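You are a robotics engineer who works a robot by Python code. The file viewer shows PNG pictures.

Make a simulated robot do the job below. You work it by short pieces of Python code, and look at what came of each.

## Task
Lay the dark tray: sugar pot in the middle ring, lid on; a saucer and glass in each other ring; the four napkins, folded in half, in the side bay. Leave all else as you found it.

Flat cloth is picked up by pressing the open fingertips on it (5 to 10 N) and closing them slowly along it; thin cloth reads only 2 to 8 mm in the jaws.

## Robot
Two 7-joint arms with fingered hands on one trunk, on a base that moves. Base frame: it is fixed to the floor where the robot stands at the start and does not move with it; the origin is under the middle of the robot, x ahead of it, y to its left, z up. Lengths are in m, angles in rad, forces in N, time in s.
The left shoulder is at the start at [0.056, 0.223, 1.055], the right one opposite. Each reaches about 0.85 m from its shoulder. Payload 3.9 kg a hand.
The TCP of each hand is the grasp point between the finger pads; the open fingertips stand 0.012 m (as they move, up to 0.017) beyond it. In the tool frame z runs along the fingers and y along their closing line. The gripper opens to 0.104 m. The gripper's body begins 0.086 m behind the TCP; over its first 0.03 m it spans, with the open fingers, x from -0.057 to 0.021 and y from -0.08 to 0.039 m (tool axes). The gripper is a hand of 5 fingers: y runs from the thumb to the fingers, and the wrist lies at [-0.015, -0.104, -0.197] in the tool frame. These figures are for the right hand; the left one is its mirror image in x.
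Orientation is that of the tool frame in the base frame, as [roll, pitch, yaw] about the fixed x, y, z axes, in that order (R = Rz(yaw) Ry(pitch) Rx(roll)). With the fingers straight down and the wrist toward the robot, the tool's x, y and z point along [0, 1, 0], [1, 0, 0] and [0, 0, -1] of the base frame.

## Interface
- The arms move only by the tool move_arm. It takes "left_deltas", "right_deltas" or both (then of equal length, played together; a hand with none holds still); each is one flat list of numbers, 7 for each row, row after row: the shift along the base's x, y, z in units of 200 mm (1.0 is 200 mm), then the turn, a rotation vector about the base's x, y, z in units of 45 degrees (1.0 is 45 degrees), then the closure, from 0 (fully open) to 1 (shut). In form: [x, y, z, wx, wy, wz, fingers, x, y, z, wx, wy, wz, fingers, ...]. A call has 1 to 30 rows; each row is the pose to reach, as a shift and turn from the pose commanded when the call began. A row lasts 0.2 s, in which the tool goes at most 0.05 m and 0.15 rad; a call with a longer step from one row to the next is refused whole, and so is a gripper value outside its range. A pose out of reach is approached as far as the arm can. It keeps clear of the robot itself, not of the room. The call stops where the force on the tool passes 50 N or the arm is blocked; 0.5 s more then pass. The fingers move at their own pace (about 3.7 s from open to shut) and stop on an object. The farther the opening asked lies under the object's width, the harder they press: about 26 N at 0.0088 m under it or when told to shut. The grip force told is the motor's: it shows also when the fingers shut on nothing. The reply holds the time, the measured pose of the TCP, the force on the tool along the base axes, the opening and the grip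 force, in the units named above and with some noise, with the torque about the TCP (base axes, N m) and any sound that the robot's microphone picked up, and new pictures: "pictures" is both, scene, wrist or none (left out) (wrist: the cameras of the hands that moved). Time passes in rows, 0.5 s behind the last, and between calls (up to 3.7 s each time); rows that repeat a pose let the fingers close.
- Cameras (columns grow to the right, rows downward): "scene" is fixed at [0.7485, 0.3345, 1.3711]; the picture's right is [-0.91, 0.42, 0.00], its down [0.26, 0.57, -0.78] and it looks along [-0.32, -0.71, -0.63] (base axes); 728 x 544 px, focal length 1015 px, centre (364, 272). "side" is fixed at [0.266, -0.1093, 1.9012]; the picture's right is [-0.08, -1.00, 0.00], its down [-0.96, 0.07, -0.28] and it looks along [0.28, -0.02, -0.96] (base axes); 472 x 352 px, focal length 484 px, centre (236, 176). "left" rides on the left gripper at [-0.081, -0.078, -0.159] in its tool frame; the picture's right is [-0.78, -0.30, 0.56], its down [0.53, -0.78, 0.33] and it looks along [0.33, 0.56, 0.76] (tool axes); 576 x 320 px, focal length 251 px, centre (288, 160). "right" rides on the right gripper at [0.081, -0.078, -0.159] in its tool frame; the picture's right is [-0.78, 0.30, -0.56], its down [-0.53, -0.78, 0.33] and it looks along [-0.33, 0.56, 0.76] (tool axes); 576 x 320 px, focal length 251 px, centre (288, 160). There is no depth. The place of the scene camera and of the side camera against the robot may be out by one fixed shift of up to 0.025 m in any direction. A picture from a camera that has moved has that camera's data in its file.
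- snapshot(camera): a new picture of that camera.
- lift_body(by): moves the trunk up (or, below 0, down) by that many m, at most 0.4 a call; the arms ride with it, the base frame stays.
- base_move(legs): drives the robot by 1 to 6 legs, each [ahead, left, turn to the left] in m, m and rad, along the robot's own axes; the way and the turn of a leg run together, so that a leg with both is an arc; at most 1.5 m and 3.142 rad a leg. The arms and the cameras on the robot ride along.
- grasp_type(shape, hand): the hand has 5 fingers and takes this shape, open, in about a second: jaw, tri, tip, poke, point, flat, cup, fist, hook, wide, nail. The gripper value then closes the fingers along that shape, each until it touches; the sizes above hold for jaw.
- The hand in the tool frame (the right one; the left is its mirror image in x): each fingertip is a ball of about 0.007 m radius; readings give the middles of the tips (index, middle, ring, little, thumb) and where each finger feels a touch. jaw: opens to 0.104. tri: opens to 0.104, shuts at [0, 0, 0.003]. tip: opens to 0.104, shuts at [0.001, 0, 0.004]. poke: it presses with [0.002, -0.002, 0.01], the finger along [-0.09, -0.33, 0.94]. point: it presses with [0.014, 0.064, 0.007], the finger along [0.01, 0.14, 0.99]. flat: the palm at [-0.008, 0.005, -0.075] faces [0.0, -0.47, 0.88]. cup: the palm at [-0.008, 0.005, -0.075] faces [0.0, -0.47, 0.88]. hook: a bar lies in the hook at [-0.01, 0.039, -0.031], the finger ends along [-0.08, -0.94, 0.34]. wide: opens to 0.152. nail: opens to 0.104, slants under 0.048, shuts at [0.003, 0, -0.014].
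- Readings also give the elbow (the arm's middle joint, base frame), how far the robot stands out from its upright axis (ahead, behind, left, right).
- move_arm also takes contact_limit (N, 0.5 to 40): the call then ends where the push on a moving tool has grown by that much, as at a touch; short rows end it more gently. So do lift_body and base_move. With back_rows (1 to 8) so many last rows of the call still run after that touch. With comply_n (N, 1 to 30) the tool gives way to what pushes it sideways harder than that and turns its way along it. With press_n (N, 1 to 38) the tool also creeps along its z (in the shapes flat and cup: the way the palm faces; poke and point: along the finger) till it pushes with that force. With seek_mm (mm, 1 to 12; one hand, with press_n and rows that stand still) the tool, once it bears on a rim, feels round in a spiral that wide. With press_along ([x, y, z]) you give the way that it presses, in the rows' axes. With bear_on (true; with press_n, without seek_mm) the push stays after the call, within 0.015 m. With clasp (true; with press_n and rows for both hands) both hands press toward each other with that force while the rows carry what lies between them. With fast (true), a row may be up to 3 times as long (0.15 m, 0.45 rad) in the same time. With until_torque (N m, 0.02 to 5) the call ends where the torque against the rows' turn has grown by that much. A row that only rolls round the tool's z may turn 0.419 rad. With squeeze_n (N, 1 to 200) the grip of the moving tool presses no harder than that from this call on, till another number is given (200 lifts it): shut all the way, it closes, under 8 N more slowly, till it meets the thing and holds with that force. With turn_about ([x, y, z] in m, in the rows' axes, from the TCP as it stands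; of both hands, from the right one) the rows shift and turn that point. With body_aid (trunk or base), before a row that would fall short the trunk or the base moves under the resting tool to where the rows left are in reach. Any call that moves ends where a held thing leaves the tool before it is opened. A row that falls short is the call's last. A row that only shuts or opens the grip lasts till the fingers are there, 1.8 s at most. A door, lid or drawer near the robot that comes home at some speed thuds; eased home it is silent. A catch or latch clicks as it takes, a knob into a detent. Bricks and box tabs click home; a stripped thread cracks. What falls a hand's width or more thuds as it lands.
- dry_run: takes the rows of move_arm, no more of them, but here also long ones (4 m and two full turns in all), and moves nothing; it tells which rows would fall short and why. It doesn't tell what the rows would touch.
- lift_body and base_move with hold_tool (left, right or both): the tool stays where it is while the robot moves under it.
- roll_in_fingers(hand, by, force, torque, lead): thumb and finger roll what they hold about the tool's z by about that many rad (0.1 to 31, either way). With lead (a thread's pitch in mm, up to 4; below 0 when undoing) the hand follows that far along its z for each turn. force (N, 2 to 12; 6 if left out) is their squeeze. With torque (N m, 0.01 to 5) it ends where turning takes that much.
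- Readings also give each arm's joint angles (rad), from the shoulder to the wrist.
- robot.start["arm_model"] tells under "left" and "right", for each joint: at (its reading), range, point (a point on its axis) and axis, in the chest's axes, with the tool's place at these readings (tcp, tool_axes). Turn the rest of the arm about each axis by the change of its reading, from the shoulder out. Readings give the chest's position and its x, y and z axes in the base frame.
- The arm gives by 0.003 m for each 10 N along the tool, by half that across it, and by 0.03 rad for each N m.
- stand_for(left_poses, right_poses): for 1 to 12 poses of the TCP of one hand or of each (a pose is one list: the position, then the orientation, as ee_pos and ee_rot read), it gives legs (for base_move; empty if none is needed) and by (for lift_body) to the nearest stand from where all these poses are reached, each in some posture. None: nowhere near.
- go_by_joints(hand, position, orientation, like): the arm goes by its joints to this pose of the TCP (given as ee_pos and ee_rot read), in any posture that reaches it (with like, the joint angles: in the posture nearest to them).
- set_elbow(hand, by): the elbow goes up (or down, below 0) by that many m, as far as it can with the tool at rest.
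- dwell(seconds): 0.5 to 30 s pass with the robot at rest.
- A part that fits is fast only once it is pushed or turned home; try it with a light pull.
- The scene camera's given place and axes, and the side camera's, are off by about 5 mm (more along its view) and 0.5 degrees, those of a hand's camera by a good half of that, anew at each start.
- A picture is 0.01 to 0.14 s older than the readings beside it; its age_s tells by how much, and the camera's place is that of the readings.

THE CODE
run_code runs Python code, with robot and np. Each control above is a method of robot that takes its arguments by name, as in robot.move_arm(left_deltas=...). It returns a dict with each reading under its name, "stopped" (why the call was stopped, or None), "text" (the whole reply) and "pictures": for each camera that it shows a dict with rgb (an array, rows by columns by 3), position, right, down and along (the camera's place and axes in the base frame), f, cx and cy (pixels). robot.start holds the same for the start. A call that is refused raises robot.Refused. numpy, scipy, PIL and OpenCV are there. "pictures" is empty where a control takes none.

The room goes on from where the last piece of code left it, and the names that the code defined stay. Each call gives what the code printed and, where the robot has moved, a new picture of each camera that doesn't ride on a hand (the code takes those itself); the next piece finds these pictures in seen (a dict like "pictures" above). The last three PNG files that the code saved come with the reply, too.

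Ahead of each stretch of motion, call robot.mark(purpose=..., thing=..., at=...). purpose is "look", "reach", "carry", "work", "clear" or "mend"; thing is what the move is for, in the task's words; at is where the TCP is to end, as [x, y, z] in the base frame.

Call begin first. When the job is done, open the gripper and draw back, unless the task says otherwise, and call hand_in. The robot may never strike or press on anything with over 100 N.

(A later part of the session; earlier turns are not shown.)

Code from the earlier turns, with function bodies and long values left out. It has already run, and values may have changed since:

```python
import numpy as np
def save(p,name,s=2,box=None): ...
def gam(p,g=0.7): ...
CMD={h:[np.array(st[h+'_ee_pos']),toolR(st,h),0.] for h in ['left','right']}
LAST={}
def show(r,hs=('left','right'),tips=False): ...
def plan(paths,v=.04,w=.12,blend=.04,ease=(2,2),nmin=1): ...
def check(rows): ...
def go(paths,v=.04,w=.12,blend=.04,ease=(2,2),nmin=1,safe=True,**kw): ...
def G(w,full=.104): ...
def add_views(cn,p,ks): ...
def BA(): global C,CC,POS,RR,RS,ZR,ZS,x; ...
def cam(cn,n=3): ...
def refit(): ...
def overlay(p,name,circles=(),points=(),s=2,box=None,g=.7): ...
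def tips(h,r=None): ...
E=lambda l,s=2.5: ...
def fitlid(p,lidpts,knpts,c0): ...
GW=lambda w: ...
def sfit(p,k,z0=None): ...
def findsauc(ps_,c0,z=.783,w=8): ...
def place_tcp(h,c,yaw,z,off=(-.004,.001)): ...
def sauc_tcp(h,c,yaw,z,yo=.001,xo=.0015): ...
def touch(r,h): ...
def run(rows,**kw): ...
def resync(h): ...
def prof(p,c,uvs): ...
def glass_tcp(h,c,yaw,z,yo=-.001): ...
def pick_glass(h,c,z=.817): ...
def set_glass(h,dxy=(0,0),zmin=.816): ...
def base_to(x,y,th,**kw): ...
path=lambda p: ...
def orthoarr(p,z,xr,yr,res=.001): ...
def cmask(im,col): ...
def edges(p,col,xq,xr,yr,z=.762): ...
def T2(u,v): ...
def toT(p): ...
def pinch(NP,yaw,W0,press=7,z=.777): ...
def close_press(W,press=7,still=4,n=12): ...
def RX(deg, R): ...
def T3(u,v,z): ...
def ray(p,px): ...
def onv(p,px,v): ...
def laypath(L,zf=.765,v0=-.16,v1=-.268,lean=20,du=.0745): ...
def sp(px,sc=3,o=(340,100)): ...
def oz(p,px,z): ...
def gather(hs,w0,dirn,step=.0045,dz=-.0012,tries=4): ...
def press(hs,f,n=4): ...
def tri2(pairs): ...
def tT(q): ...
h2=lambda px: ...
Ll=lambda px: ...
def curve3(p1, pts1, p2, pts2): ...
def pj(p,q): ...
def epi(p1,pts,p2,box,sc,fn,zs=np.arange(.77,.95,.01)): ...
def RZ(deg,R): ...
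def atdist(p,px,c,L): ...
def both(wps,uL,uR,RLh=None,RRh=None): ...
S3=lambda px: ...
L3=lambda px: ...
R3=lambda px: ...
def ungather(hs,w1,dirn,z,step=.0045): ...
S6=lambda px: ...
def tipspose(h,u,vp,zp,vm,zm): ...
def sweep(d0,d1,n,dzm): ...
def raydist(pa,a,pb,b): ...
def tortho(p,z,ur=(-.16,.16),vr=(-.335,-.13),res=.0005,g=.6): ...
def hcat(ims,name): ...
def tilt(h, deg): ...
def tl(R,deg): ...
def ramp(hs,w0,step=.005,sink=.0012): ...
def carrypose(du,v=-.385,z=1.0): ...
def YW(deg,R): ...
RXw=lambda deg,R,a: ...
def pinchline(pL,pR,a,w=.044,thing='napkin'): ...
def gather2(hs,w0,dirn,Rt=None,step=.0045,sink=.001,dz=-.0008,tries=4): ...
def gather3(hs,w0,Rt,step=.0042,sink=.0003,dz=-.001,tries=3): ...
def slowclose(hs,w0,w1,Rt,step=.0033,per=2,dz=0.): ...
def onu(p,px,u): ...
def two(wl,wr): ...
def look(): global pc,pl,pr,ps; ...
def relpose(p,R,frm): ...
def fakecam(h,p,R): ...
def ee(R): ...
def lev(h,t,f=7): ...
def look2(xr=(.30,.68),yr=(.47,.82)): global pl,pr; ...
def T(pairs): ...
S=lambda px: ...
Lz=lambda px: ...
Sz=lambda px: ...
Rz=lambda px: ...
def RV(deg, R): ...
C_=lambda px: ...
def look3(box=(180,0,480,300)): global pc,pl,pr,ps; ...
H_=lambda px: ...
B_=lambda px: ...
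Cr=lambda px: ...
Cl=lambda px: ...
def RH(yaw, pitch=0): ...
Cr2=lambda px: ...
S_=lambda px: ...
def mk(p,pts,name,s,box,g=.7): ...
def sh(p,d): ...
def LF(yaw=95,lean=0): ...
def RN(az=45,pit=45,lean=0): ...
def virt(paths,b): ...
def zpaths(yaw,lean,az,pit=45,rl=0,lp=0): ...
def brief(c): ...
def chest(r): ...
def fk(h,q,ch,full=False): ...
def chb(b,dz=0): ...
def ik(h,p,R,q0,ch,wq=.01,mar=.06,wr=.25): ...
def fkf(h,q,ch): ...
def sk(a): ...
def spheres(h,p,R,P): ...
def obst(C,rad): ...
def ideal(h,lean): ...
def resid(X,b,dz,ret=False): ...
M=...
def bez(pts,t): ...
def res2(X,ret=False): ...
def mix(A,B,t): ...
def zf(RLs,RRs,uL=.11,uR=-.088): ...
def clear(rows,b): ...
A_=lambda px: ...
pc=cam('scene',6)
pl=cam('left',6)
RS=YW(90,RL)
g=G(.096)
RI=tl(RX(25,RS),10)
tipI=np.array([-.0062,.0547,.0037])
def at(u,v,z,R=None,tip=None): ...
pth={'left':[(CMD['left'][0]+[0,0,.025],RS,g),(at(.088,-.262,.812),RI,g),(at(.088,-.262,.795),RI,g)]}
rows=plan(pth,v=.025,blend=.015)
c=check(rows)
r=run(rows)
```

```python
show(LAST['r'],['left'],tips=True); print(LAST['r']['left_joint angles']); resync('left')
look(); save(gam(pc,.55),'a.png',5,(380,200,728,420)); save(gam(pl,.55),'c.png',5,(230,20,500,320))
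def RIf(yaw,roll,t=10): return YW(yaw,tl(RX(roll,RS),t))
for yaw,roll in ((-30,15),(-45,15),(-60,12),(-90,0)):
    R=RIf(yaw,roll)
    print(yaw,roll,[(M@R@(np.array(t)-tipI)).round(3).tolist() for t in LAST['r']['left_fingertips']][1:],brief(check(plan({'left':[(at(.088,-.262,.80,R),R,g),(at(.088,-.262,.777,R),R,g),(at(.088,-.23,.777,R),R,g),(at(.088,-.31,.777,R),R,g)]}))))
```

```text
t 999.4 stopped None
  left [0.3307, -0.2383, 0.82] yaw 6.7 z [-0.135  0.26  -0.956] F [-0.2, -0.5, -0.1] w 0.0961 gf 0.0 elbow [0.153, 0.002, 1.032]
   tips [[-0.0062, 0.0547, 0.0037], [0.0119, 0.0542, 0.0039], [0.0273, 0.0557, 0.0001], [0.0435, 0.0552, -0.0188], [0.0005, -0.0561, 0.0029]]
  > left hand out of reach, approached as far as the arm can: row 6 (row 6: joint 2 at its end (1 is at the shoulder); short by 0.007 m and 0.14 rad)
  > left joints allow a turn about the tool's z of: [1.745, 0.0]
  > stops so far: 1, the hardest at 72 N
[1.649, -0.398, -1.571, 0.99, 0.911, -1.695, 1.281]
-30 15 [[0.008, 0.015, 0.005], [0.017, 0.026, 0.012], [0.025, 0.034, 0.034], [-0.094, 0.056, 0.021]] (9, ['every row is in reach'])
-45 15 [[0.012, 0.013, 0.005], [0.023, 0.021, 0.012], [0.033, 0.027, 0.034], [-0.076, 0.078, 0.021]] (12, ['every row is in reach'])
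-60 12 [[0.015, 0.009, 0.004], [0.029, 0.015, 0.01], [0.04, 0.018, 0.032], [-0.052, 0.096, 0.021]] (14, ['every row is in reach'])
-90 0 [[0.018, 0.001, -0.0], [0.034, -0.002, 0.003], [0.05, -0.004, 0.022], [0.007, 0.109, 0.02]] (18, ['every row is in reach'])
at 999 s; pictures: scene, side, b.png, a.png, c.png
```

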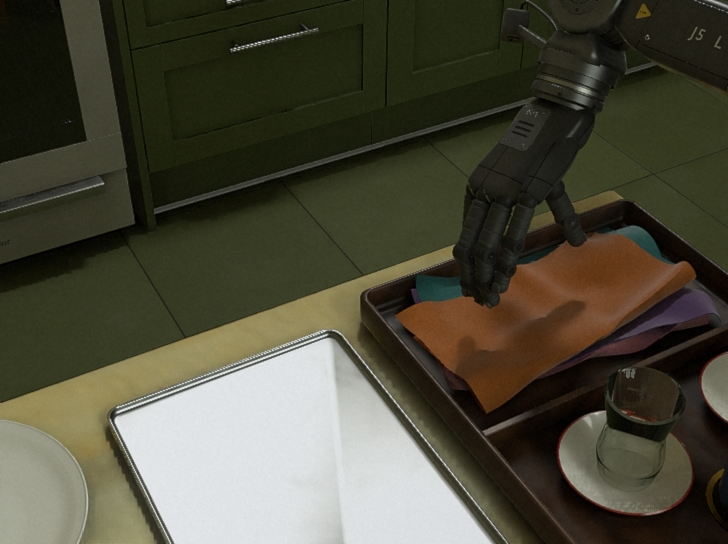

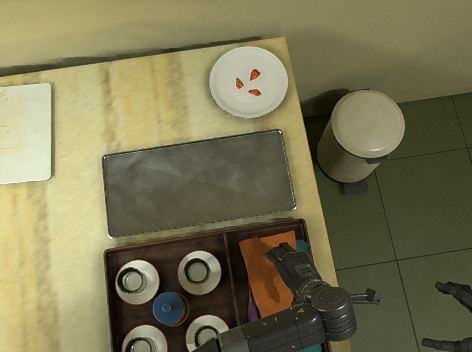

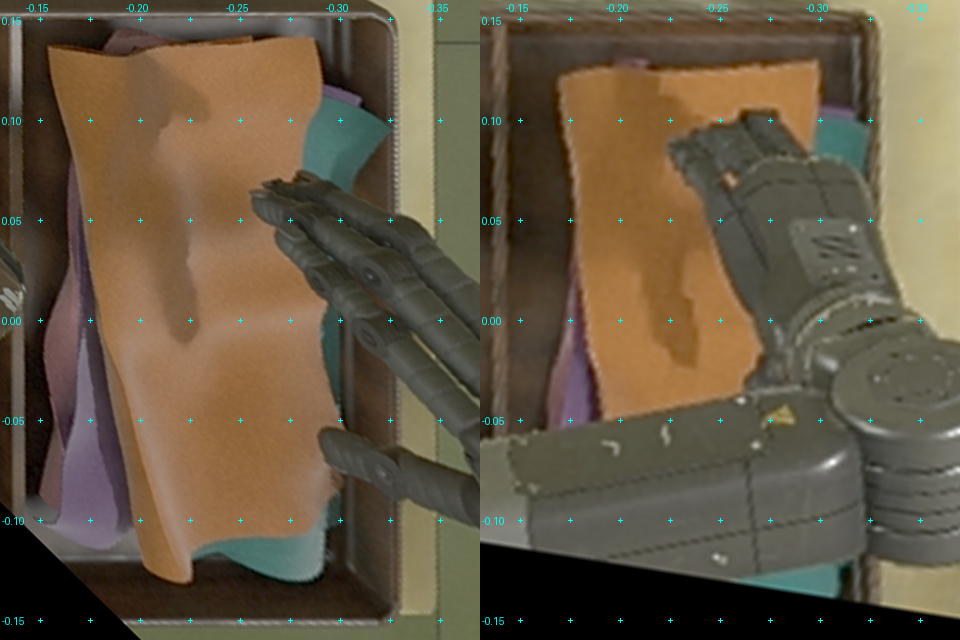

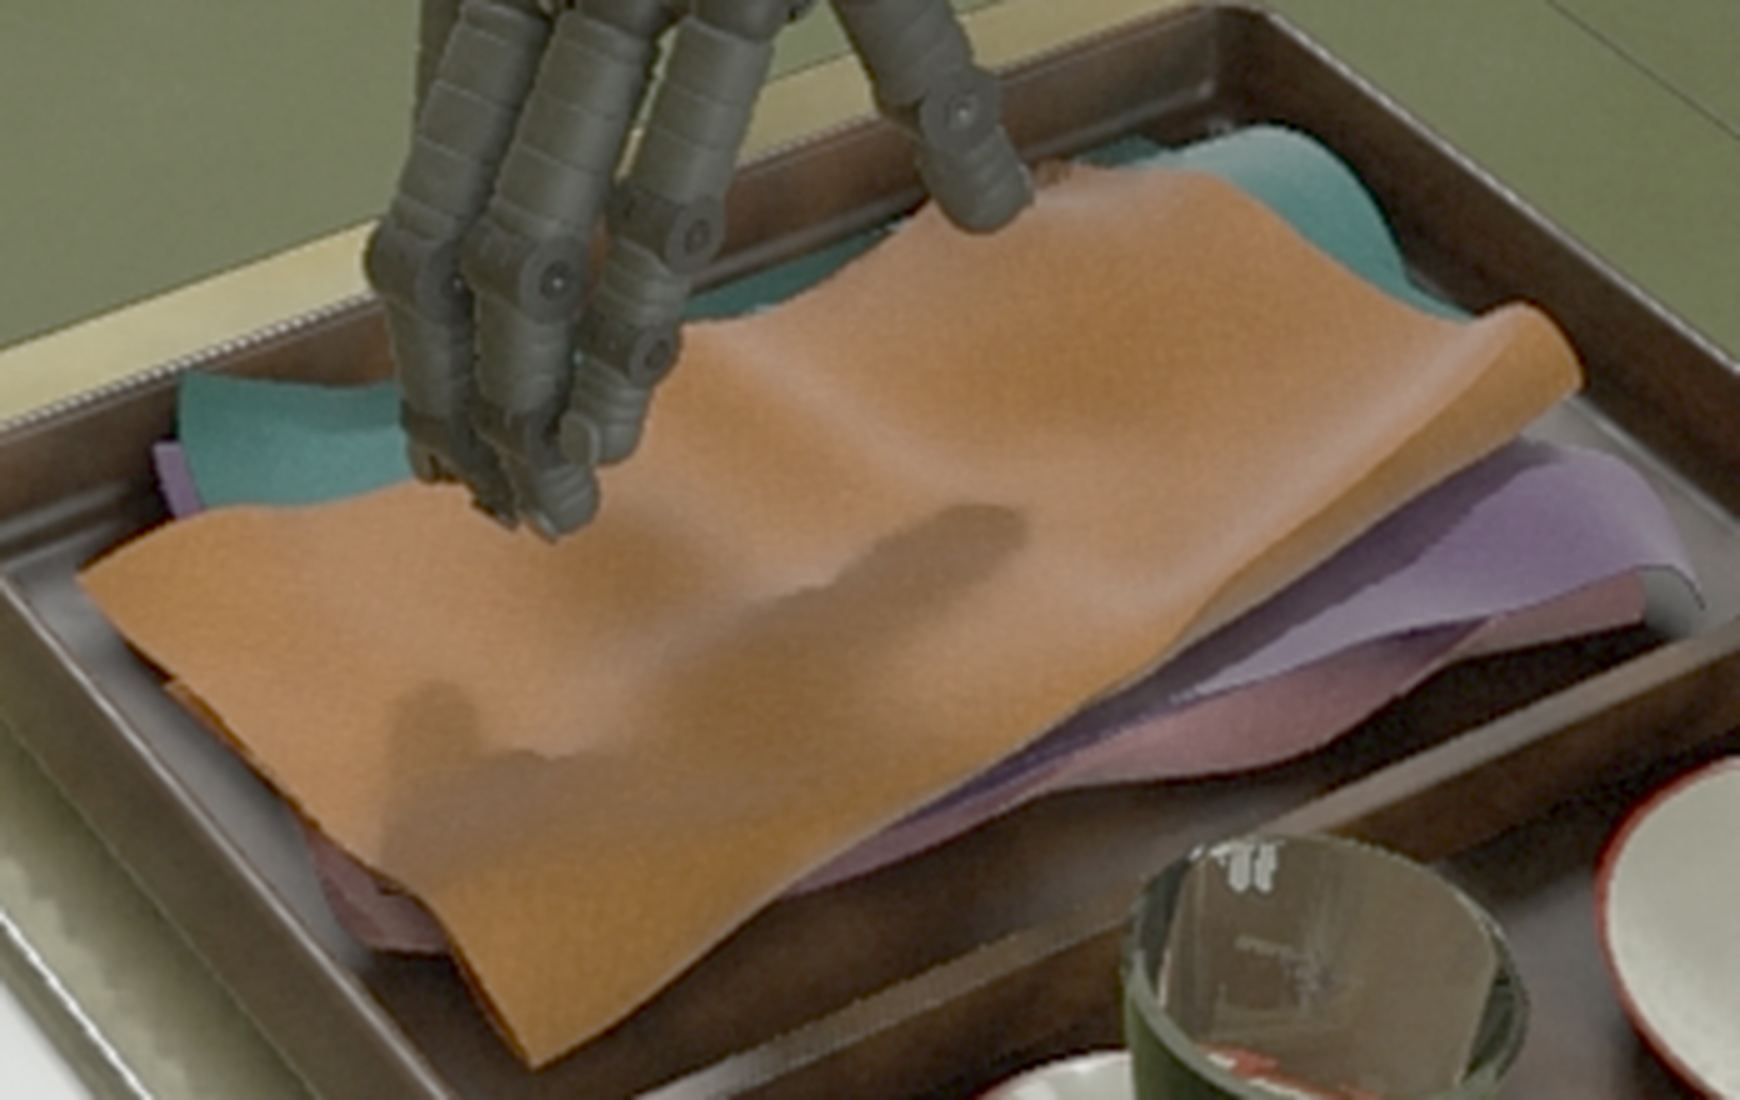

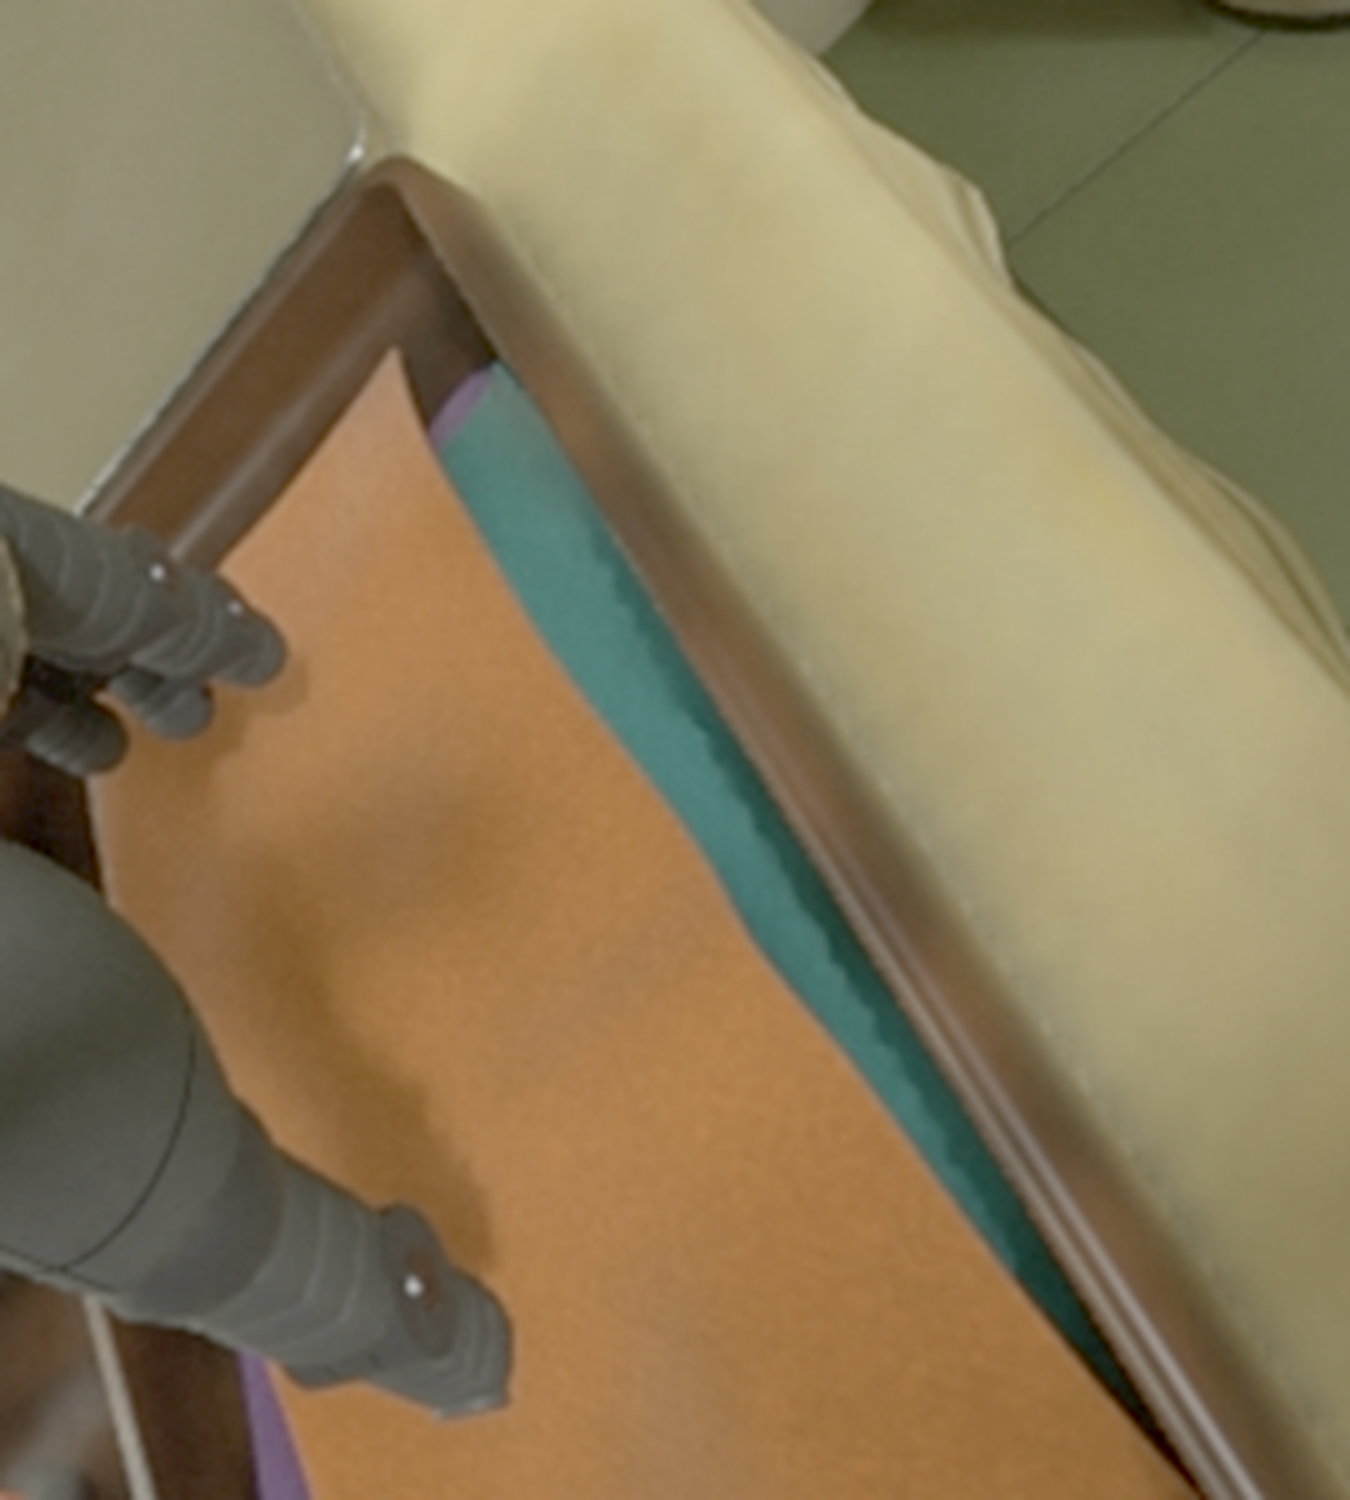

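```python
RI=RIf(-60,15)
r=go({'left':[(at(.078,-.263,.815),RI,g),(at(.078,-.263,.797),RI,g)]},v=.025,blend=.01)
r=run({'left':[(at(.078,-.263,z),RI,g) for z in np.linspace(.794,.772,12)]},contact_limit=1.0)
tp=tT(np.array(r['left_ee_pos'])+RI@tipI); print(r['stopped'],r['left_ft_force'],tp)
z=tp[2]
if z<.783:
    r=run({'left':[(at(.078,-.263+.013*t,z),RI,g) for t in (.15,.45,.75,1)]},contact_limit=6)
    print(r['stopped'],r['left_ft_force'],tT(np.array(r['left_ee_pos'])+RI@tipI))
look(); save(gam(pc,.55),'a.png',8,(380,250,530,420))
```

```text
stopped in row 12 (left hand): the force on the tool changed by as much as was asked; the commanded pose now lies on the row's line, as far along as the tool got [0.1, -0.8, 0.5] [ 0.0776 -0.2633  0.7765]
None [0.0, -1.4, 0.9] [ 0.0777 -0.2502  0.7766]
at 1007 s; pictures: scene, side, b.png, c.png, a.png
```

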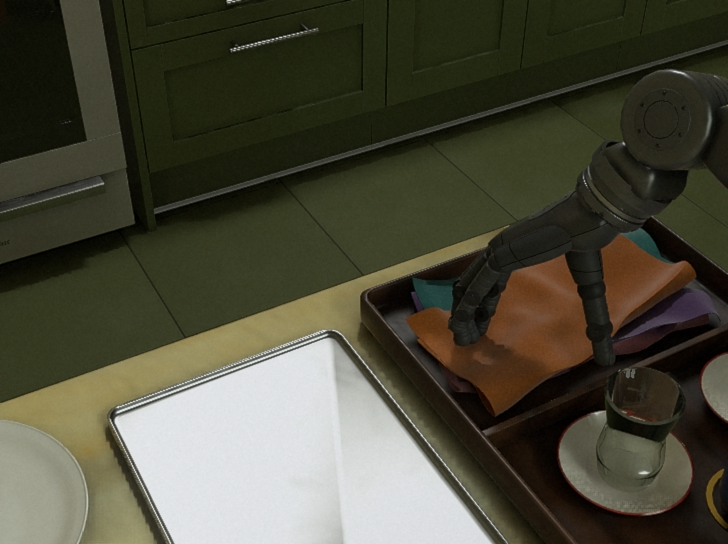

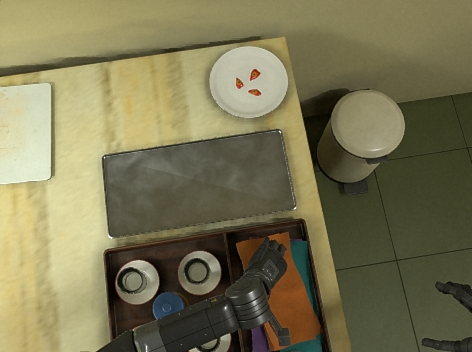

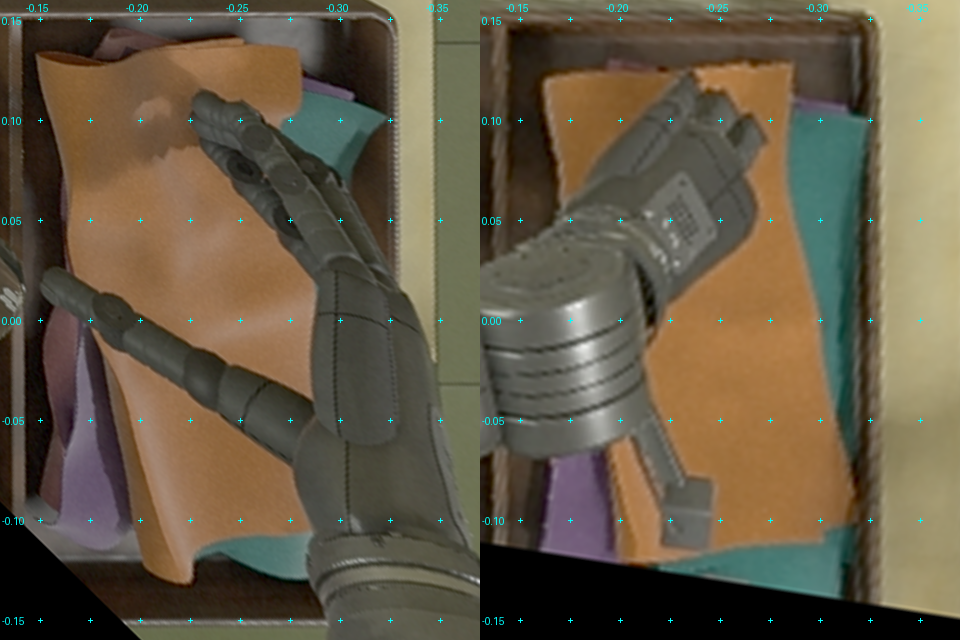

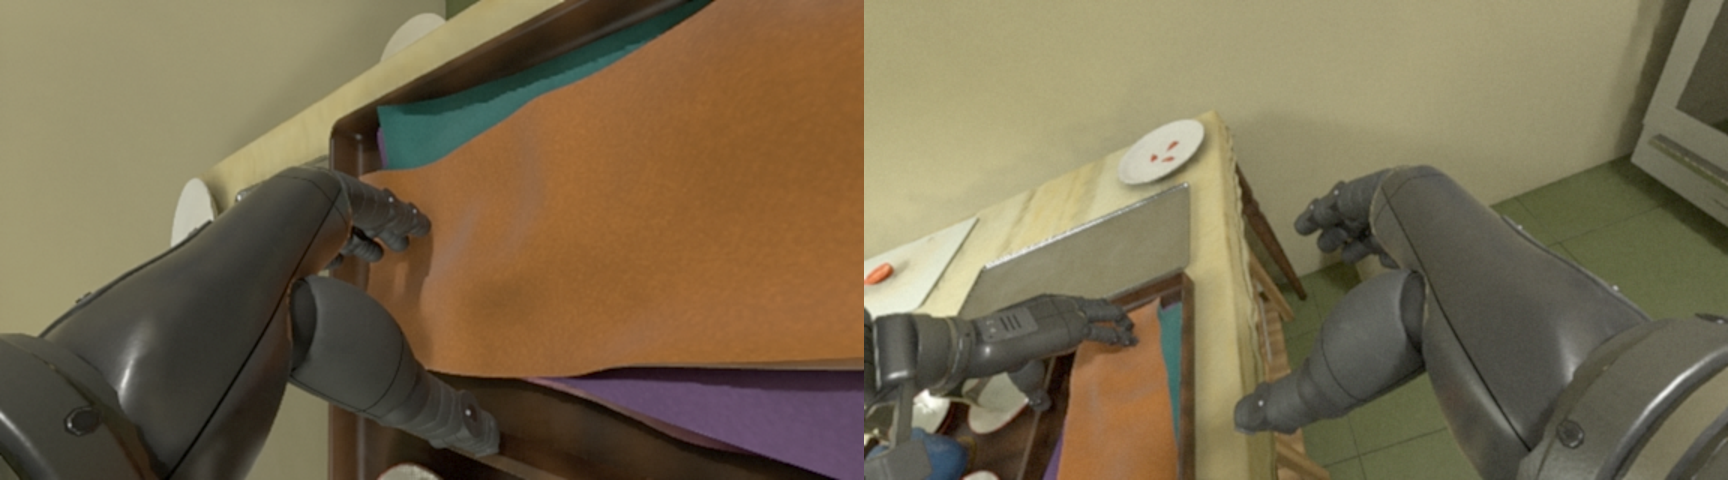

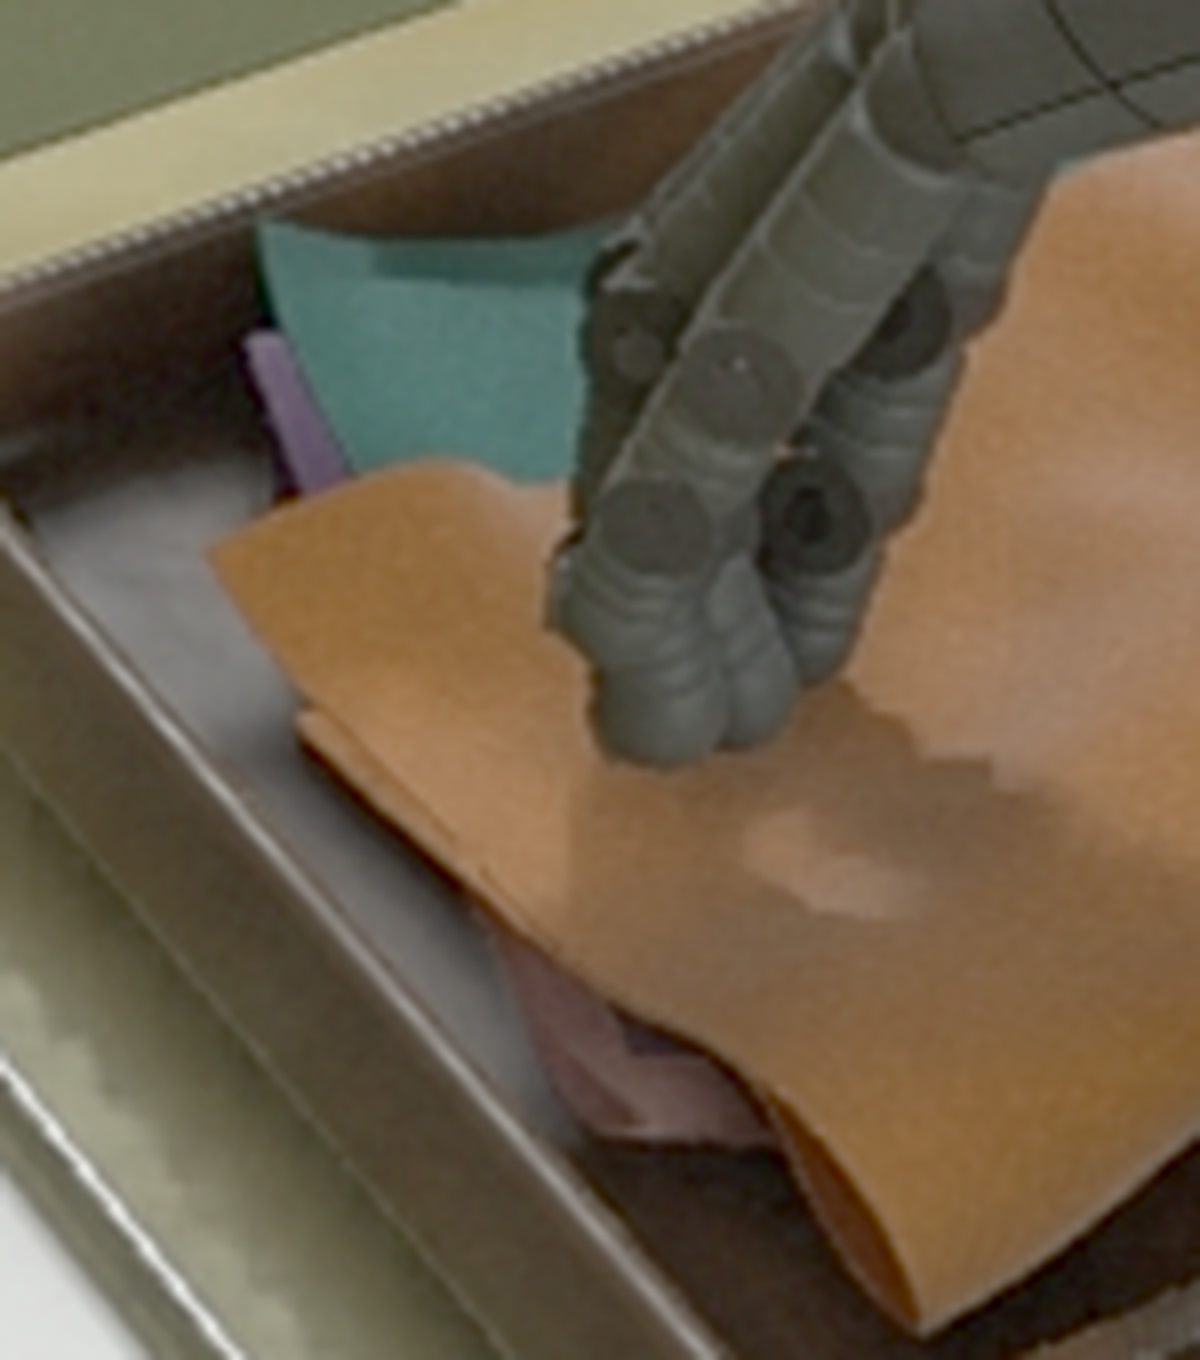

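```python
RI2=RIf(-60,15,17)
rows={'left':[(at(.078,-.25+.014*t,z,mix(RI,RI2,min(1,1.5*t))),mix(RI,RI2,min(1,1.5*t)),g) for t in (.15,.4,.65,.87,1)]}
r=run(rows,contact_limit=6); RI=RI2
print(r['stopped'],r['left_ft_force'],tT(np.array(r['left_ee_pos'])+RI@tipI))
look(); save(gam(pc,.55),'a.png',8,(380,250,530,420)); save(gam(pl,.55),'c.png',5,(200,0,460,200))
```

```text
None [0.6, -0.9, 0.3] [ 0.0781 -0.2358  0.7766]
at 1008 s; pictures: scene, side, b.png, a.png, c.png
```

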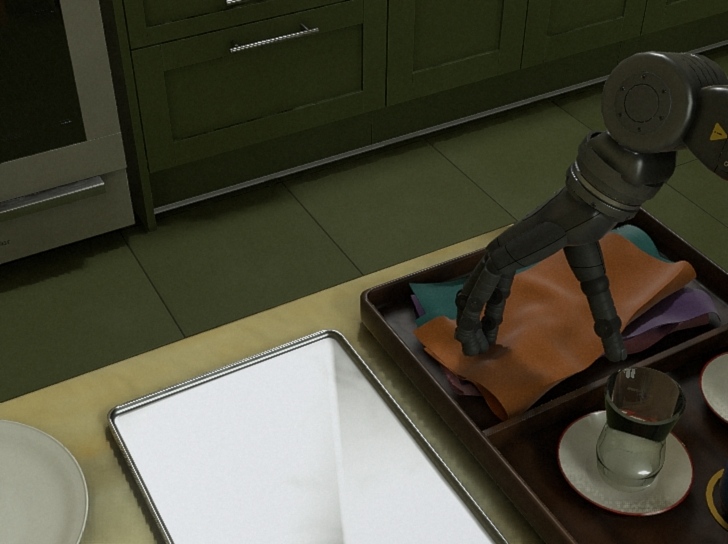

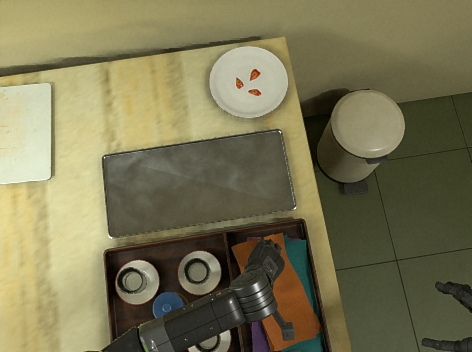

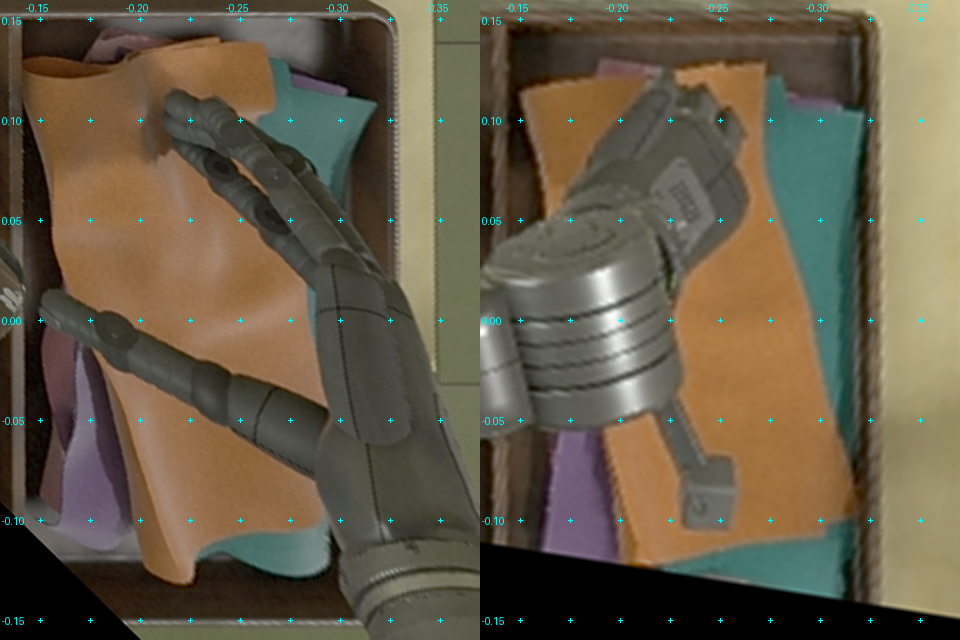

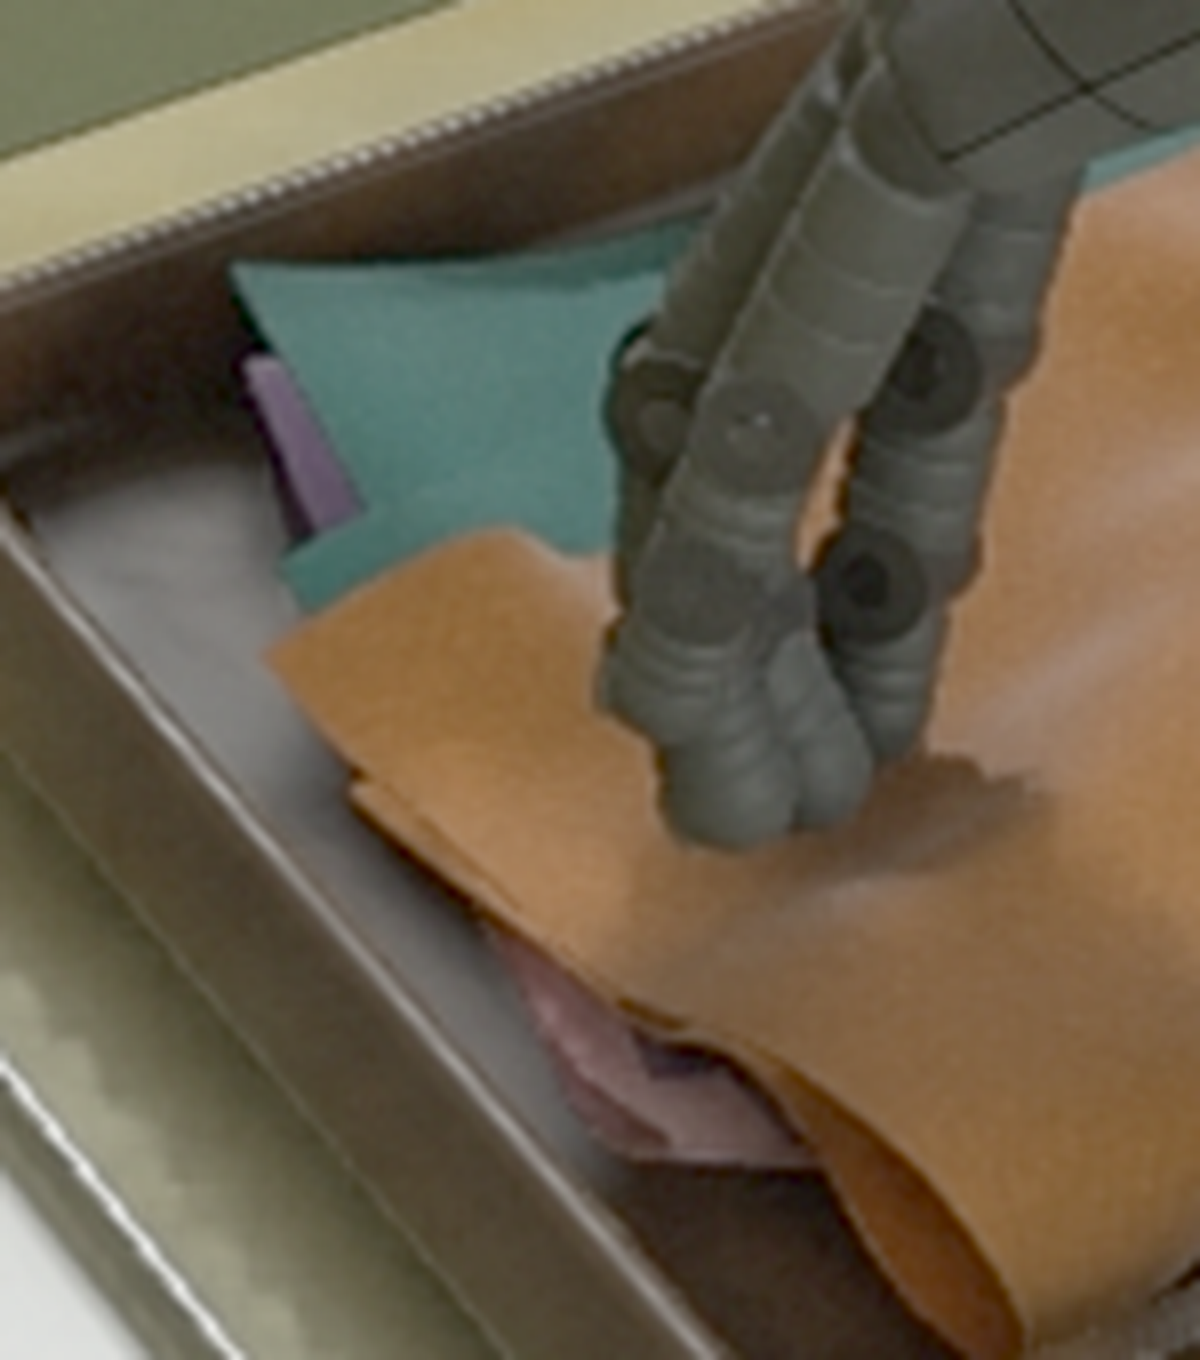

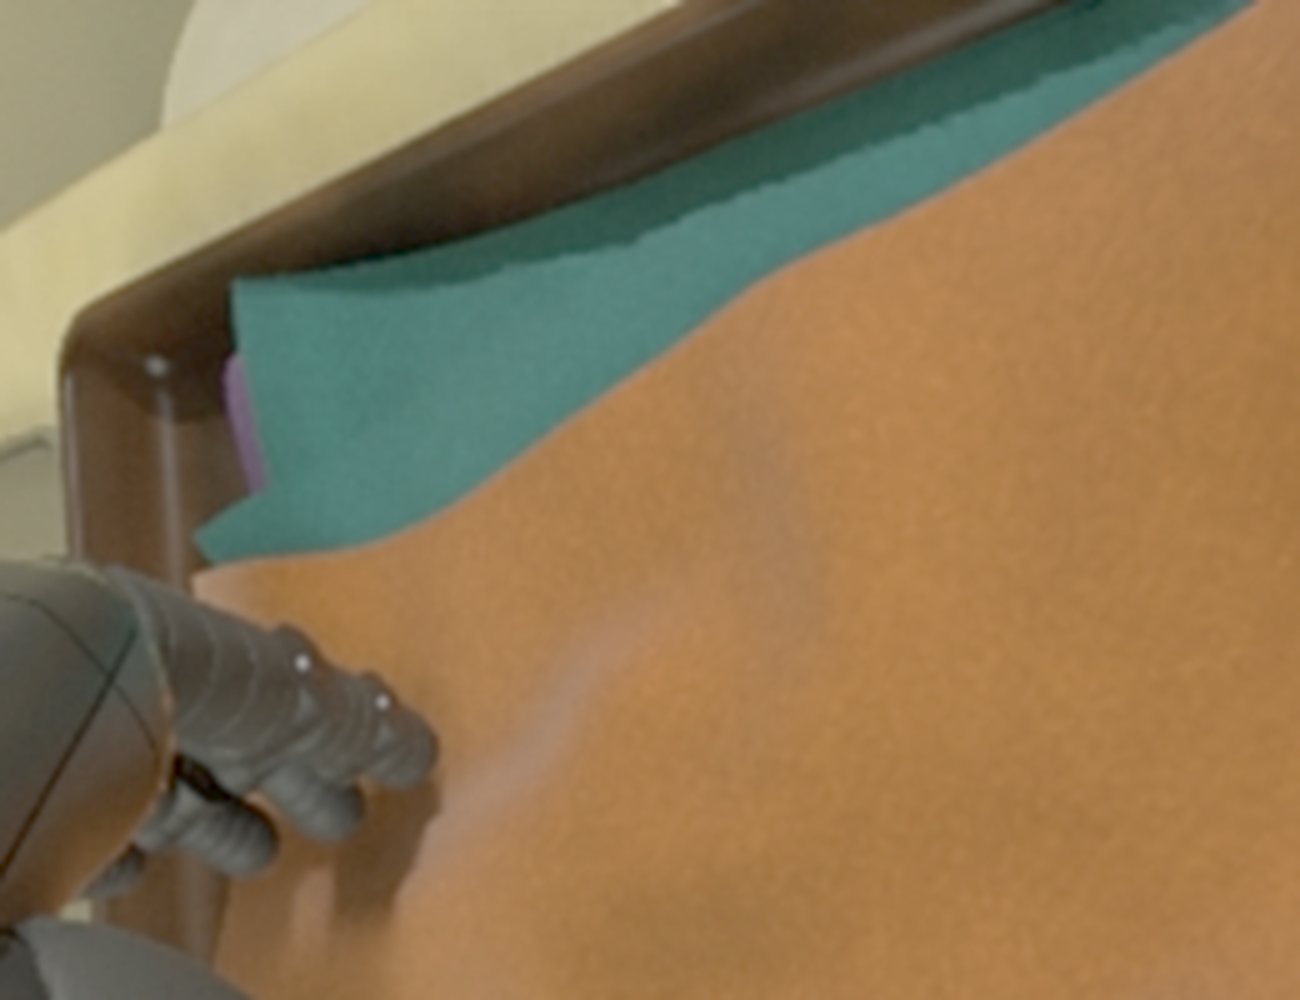

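```python
tipT=np.array([.0005,-.0561,.0029]); RT=RIf(-65,0,-14)
p0=CMD['left'][0]
pth={'left':[(p0+[0,0,.03],RI,g),(at(.10,-.272,.83,RT,tipT),RT,g),(at(.102,-.277,.797,RT,tipT),RT,g)]}
rows=plan(pth,v=.025,blend=.015); c=check(rows); print(c)
print(brief(check(plan({'left':pth['left']+[(at(.09,-.307,.775,RT,tipT),RT,g)]}))))
print(min(min((p+R@t)[2] for t in (tipT,tipI)) for p,R,_ in rows['left'][2:-1]))
if not any('short' in l for l in c[1]):
    robot.mark(purpose='mend',thing='teal napkin',at=at(.102,-.277,.776,RT,tipT).tolist())
    r=run(rows)
    r=run({'left':[(at(.102,-.277,z,RT,tipT),RT,g) for z in np.linspace(.794,.77,13)]},contact_limit=1.0)
    tp=tT(np.array(r['left_ee_pos'])+RT@tipT); print(r['stopped'],r['left_ft_force'],tp)
    look(); save(gam(pc,.55),'a.png',8,(380,250,530,420)); save(gam(pl,.55),'c.png',5,(200,120,460,320))
```

```text
(11, ['every row is in reach'])
(10, ['every row is in reach'])
0.804425609110511
stopped in row 11 (left hand): the force on the tool changed by as much as was asked; the commanded pose now lies on the row's line, as far along as the tool got [0.4, -0.6, 1.0] [ 0.1014 -0.2773  0.7776]
at 1014 s; pictures: scene, side, b.png, a.png, c.png
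```

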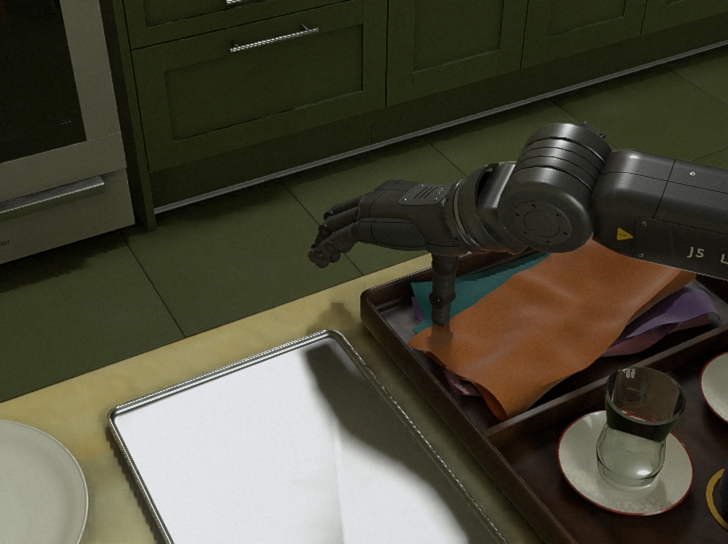

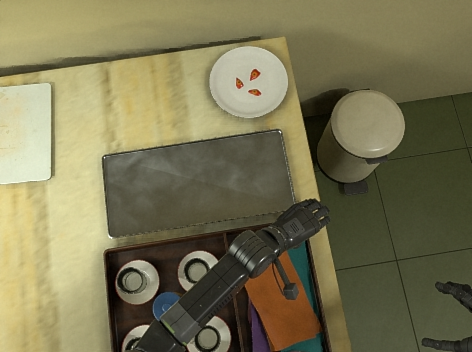

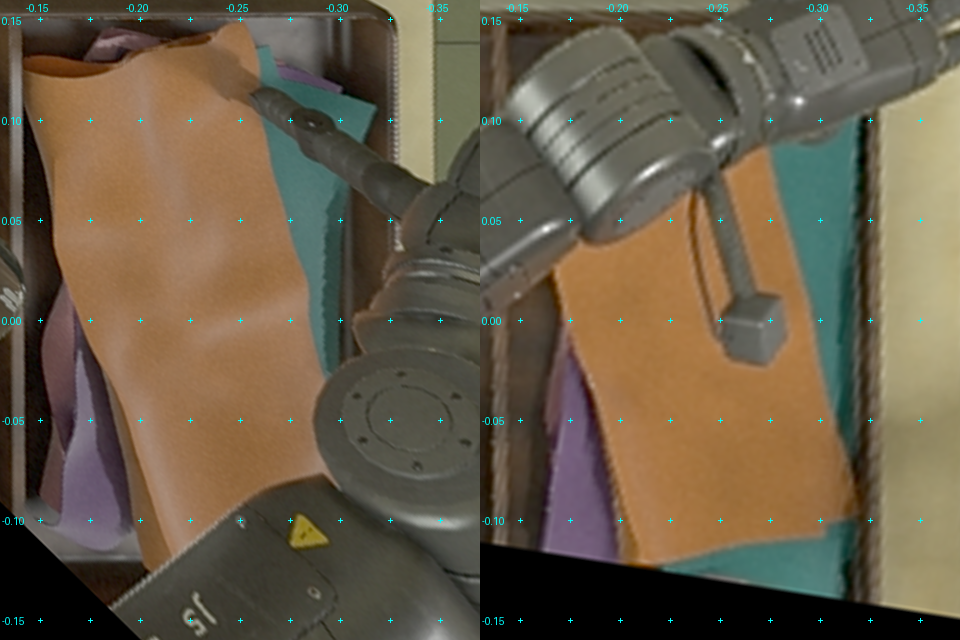

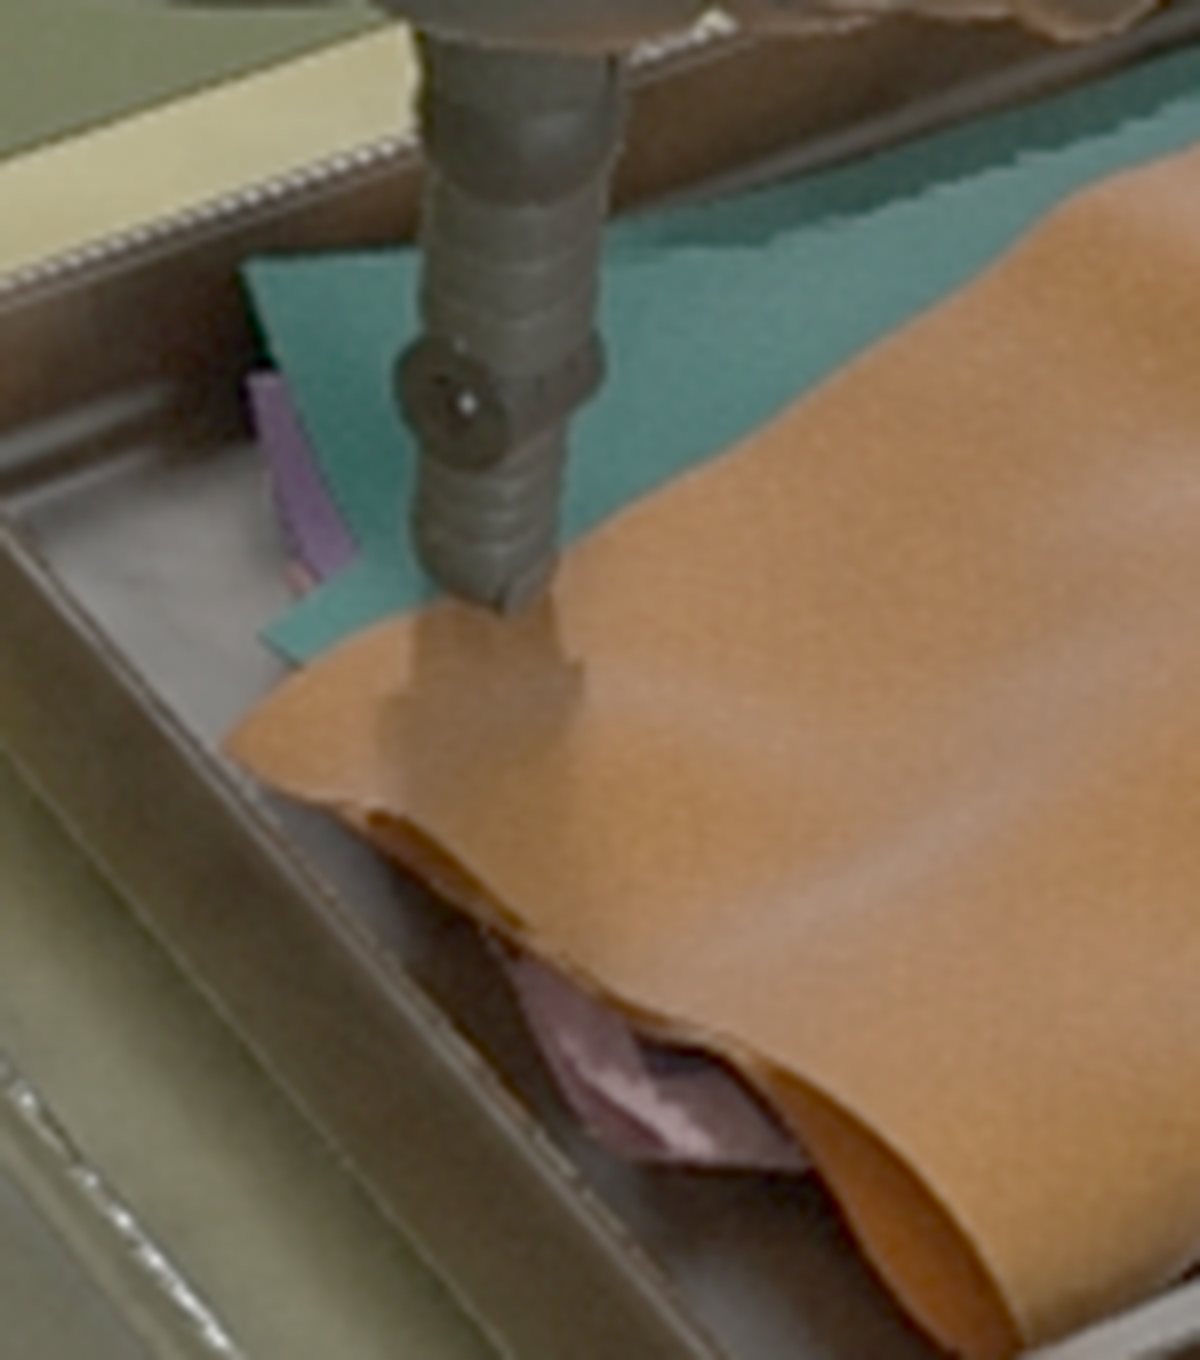

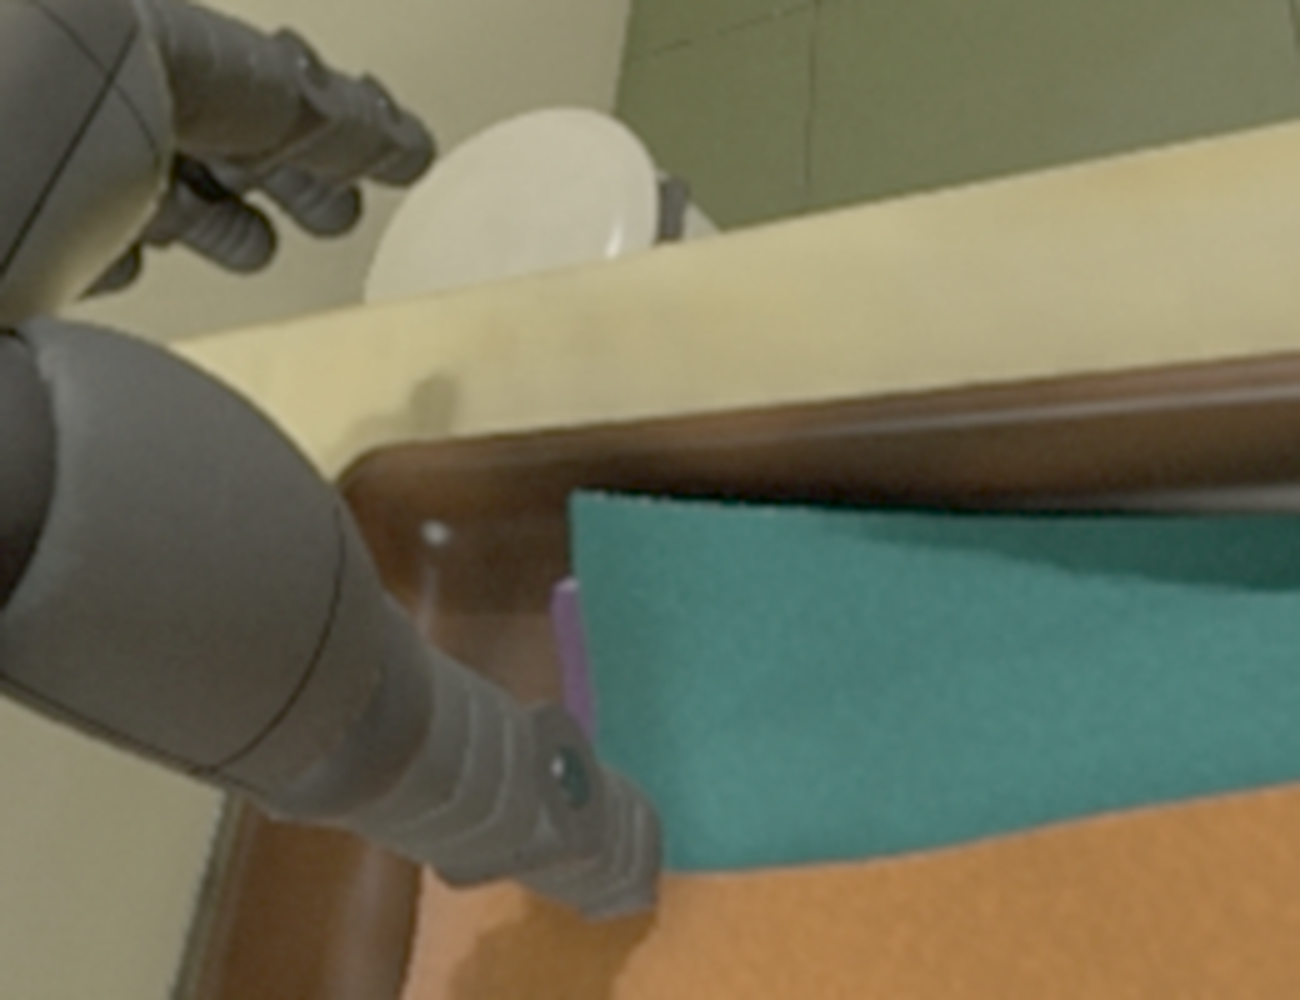

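```python
z=tp[2]
robot.mark(purpose='mend',thing='teal napkin',at=at(.092,-.297,z,RT,tipT).tolist())
r=run({'left':[(at(.1015-.0095*t,-.277-.02*t,z,RT,tipT),RT,g) for t in (.1,.3,.5,.7,.9,1)]},contact_limit=5)
tp=tT(np.array(r['left_ee_pos'])+RT@tipT); print(r['stopped'],r['left_ft_force'],tp)
look(); save(gam(pc,.55),'a.png',8,(380,250,530,420)); save(gam(pl,.55),'c.png',5,(200,120,460,320))
```

```text
None [0.5, 0.0, 0.0] [ 0.0923 -0.2964  0.7773]
at 1016 s; pictures: scene, side, b.png, a.png, c.png
```

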